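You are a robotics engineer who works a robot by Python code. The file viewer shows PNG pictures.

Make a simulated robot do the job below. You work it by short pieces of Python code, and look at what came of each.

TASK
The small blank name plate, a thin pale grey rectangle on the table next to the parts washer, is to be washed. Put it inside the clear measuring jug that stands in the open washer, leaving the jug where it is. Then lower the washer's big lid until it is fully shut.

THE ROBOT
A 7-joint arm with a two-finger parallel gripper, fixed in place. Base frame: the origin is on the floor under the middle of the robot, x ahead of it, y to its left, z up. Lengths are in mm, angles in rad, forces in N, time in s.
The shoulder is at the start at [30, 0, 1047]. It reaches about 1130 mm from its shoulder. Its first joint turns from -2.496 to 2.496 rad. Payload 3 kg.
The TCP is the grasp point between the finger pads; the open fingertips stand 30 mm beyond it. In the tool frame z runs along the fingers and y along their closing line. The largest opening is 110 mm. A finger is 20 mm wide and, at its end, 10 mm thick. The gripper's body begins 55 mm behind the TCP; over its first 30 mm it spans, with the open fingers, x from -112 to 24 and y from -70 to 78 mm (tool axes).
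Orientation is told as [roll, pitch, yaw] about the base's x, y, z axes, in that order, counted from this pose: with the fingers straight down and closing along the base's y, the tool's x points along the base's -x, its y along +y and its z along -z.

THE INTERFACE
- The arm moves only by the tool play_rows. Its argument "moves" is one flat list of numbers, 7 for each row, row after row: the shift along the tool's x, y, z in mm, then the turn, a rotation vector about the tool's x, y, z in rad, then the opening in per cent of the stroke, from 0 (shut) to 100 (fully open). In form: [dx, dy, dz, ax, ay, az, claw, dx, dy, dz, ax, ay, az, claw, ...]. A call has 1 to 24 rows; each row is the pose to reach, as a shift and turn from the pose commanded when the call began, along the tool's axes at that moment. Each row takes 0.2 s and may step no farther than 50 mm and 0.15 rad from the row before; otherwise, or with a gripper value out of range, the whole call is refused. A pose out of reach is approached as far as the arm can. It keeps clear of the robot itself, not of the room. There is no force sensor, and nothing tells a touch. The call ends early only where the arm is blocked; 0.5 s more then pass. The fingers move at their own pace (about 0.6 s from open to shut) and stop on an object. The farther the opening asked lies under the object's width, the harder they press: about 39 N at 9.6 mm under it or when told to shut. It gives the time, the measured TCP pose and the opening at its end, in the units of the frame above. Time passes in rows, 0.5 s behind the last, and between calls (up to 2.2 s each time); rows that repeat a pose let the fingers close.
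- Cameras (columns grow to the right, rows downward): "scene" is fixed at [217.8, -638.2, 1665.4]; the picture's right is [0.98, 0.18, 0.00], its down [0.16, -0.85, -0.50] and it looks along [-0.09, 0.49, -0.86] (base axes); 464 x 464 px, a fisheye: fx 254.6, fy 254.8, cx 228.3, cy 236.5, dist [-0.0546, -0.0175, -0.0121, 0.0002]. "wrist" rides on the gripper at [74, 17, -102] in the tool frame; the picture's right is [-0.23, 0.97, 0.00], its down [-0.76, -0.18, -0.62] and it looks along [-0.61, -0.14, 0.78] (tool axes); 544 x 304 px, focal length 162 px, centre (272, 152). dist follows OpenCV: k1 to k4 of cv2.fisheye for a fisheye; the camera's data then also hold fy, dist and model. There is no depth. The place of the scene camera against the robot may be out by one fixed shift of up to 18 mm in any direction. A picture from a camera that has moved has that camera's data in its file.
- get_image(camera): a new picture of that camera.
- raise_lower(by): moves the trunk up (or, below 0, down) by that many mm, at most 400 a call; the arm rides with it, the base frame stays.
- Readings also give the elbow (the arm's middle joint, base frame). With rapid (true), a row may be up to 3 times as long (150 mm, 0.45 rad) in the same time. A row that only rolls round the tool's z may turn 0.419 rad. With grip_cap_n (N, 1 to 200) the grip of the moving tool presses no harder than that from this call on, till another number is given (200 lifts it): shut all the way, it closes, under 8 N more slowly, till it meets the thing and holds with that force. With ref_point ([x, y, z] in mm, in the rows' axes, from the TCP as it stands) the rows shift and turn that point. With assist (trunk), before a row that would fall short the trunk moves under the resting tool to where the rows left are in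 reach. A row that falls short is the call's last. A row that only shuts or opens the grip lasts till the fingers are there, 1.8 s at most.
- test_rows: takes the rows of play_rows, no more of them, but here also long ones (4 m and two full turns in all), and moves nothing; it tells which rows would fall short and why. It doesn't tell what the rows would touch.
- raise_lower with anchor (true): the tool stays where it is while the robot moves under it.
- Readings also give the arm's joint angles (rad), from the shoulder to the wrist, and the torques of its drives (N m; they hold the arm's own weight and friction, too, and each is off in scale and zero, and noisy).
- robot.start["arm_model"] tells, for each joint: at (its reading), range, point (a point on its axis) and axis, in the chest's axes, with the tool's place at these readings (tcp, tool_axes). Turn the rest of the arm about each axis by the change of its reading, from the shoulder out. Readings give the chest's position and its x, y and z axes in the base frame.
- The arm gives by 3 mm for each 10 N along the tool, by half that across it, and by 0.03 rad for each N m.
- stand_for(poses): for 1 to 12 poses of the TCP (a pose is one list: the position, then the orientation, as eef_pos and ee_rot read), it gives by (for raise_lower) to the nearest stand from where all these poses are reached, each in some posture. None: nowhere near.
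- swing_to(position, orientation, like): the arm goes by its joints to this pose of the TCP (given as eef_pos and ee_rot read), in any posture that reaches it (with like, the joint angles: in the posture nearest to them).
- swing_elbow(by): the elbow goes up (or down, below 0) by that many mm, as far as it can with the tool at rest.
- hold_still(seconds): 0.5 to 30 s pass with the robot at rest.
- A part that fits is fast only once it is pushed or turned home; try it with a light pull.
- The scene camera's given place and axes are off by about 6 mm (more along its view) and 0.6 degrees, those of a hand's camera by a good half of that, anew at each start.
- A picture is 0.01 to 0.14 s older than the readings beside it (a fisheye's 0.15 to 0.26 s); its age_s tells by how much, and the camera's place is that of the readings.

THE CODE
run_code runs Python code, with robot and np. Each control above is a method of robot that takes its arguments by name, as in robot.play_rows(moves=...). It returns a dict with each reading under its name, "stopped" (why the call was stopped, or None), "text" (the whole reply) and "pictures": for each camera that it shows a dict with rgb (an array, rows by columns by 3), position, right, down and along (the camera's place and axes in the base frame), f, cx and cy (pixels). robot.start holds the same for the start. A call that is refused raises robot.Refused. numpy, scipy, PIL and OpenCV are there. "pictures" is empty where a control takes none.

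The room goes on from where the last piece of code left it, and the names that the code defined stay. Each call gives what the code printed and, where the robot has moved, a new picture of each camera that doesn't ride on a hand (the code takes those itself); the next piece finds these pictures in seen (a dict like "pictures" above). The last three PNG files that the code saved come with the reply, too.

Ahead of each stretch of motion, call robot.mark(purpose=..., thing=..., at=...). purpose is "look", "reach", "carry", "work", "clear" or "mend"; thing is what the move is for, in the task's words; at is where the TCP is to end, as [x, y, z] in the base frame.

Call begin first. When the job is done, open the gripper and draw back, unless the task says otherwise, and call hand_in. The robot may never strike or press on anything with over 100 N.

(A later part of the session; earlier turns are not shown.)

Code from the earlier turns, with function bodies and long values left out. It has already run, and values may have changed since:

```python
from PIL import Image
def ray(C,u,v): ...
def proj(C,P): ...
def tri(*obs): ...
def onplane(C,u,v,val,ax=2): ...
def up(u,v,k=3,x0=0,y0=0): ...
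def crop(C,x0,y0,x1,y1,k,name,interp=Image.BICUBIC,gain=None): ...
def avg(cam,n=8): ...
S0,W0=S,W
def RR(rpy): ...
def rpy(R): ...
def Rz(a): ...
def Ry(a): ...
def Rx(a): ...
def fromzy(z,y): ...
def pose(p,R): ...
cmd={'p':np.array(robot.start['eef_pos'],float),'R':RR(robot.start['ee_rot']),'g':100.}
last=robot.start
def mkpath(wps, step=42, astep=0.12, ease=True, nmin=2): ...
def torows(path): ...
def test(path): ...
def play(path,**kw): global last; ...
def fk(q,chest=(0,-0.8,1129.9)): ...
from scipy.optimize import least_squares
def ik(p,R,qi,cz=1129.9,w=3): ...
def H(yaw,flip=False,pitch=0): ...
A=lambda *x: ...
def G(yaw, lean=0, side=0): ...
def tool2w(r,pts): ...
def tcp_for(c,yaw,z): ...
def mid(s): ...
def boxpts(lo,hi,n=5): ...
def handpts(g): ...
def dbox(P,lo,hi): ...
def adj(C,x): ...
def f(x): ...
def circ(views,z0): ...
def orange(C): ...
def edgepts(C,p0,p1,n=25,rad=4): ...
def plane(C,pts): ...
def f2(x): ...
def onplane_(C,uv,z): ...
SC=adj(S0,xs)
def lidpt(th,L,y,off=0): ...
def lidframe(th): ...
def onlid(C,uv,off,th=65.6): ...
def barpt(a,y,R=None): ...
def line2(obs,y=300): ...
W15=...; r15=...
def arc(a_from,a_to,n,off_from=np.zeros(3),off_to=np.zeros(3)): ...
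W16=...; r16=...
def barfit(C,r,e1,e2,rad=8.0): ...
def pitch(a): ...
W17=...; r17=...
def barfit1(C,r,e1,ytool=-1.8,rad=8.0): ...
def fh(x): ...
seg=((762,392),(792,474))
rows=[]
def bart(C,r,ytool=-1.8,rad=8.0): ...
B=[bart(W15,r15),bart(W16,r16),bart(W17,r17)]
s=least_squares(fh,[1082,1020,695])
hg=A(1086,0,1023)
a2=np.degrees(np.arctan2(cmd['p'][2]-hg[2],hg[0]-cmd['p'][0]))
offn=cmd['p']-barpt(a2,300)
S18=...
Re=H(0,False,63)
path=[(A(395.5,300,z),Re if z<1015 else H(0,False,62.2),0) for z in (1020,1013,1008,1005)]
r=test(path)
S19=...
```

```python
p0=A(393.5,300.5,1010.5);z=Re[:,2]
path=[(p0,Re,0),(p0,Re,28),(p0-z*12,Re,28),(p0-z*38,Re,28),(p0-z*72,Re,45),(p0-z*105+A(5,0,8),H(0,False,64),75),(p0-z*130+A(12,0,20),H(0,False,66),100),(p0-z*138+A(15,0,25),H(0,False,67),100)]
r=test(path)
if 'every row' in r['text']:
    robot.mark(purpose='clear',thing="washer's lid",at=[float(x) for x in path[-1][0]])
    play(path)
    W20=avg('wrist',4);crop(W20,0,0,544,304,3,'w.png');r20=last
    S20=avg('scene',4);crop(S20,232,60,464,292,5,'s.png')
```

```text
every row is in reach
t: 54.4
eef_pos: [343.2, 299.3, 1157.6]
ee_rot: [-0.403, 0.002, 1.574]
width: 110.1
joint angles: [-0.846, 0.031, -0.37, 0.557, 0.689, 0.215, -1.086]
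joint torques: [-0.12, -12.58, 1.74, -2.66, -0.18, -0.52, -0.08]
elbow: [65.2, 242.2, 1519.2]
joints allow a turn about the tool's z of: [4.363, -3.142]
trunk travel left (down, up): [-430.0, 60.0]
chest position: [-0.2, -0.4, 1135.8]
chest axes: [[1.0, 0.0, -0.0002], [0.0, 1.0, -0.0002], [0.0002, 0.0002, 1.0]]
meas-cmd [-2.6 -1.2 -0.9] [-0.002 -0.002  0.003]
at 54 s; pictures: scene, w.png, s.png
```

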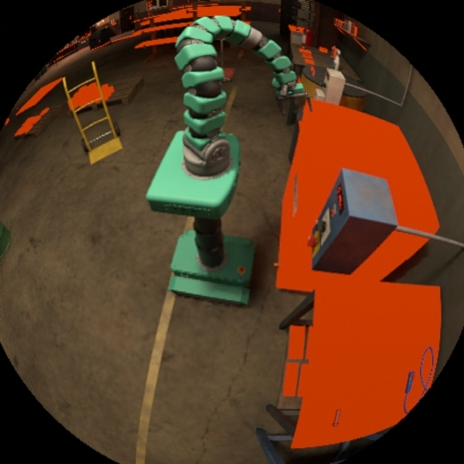

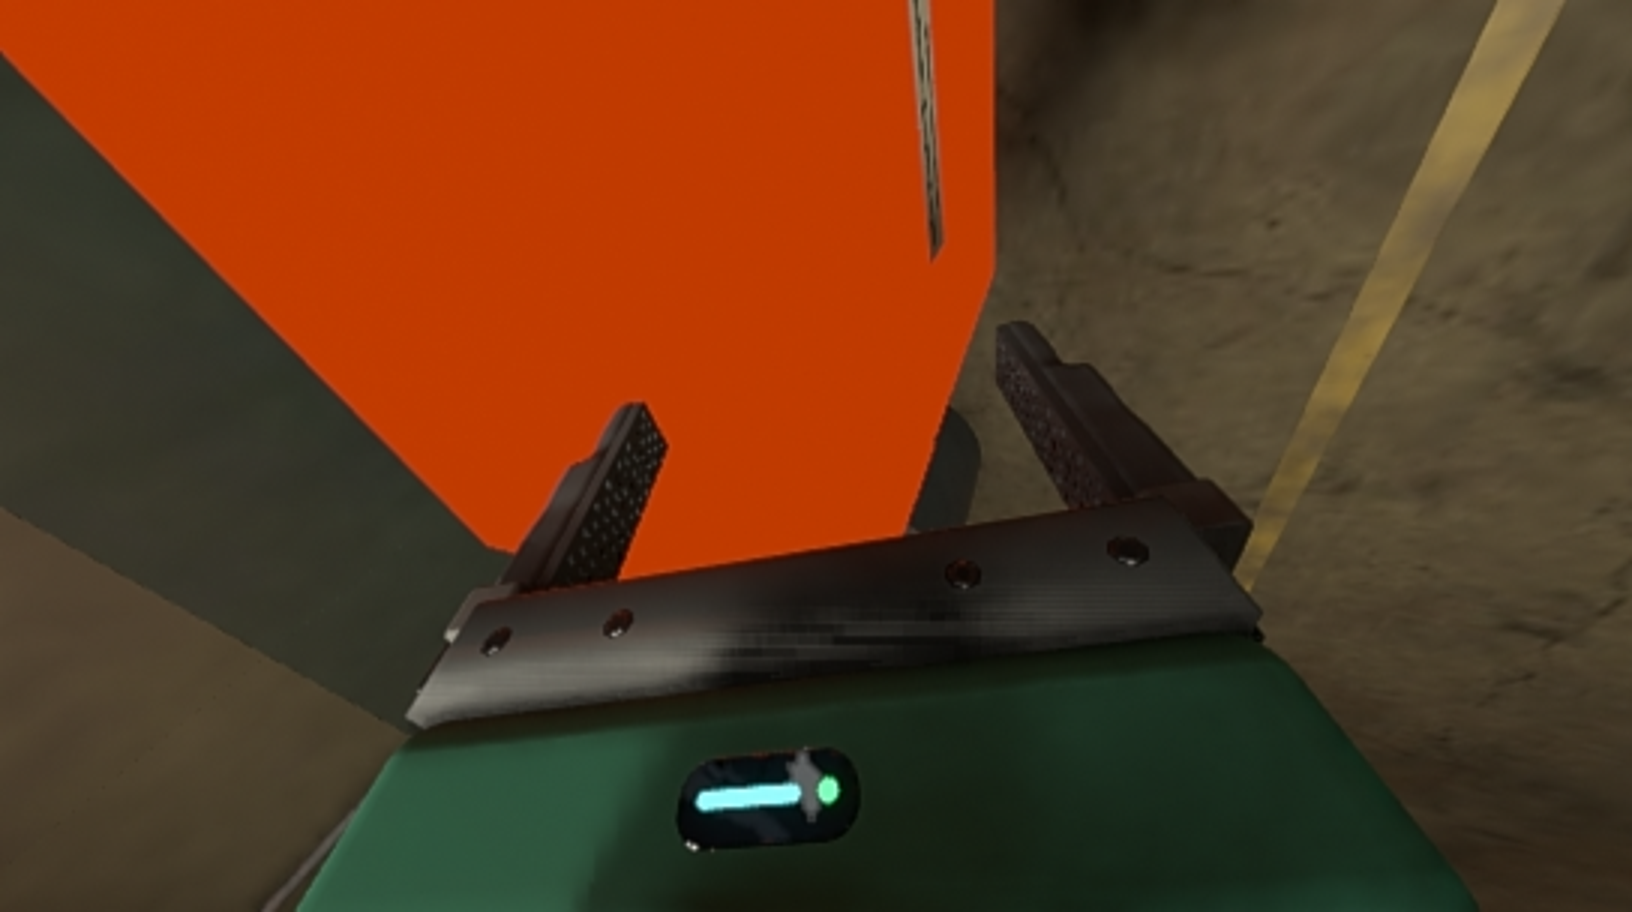

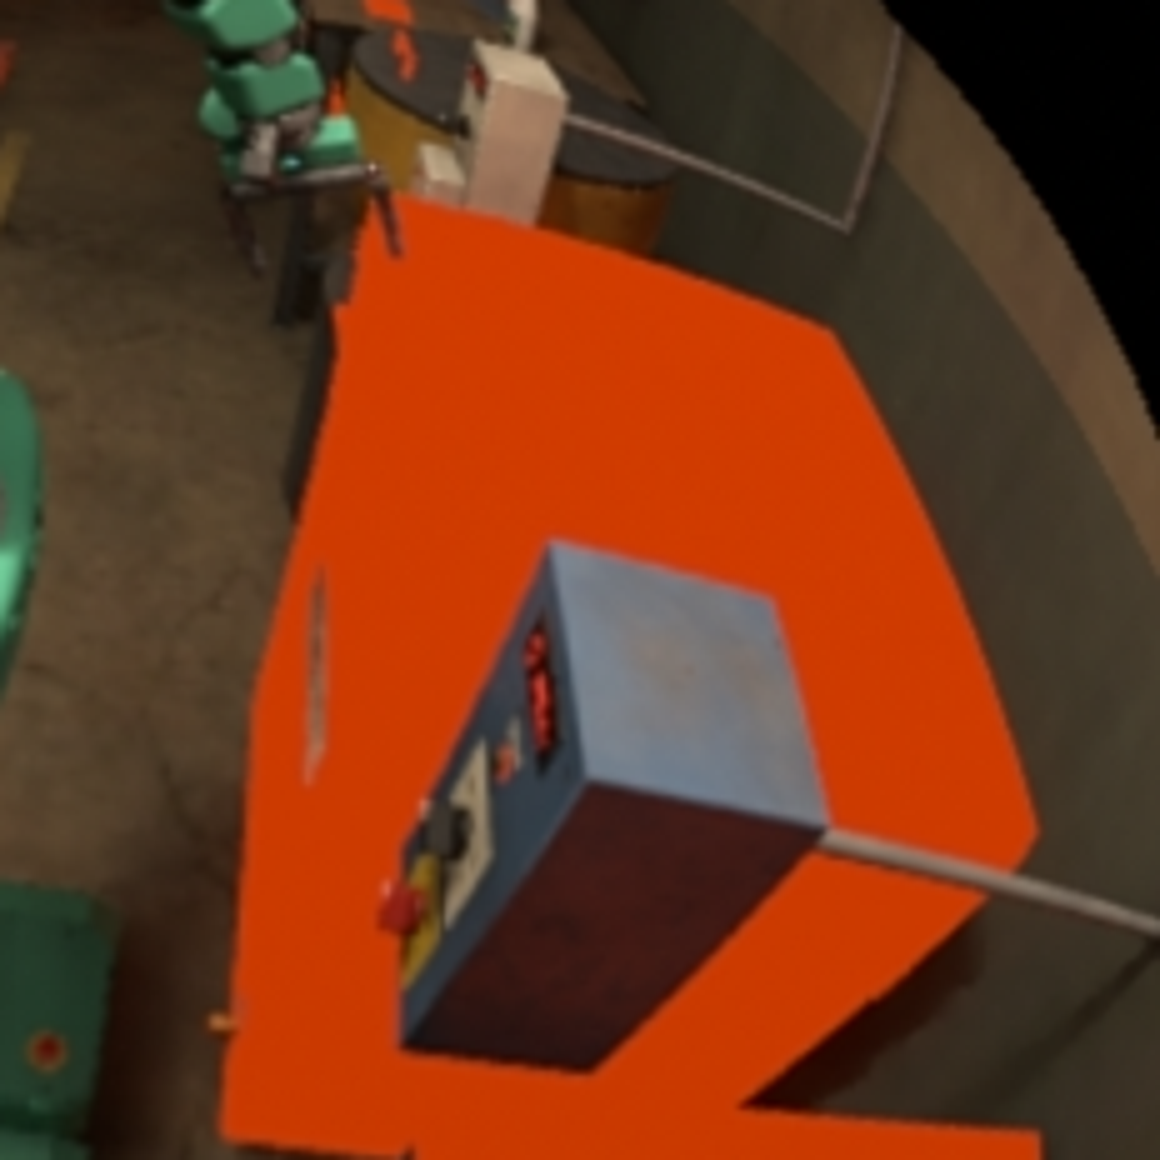

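```python
def topedge(C,u):
    o=orange(C)[88:130,u];i=np.argmax(o>110);return 88+i-1+(110-o[i-1])/(o[i]-o[i-1])
for u in (318,326,334,360,385):
    v=[topedge(C,u) for C in (S0,S18,S19,S20)]
    print(u,np.round(v,2),'height over rim',[round(float(onplane(SC,u,x,660,1)[2]-onplane(SC,u,v[0],660,1)[2]),1) for x in v[1:]])
```

```text
318 [104.26  97.97 100.18 100.15] height over rim [43.6, 28.4, 28.6]
326 [105.91 100.07 102.07 102.04] height over rim [40.7, 26.9, 27.1]
334 [107.95 102.19 104.19 104.18] height over rim [40.3, 26.4, 26.5]
360 [115.26 109.89 111.35 111.36] height over rim [38.5, 28.1, 28.1]
385 [124.45 120.3  120.69 120.72] height over rim [30.8, 27.9, 27.7]
at 54 s; pictures: none, as the robot has not moved
```

Request:
hand_in()

```text
Handed in.
```

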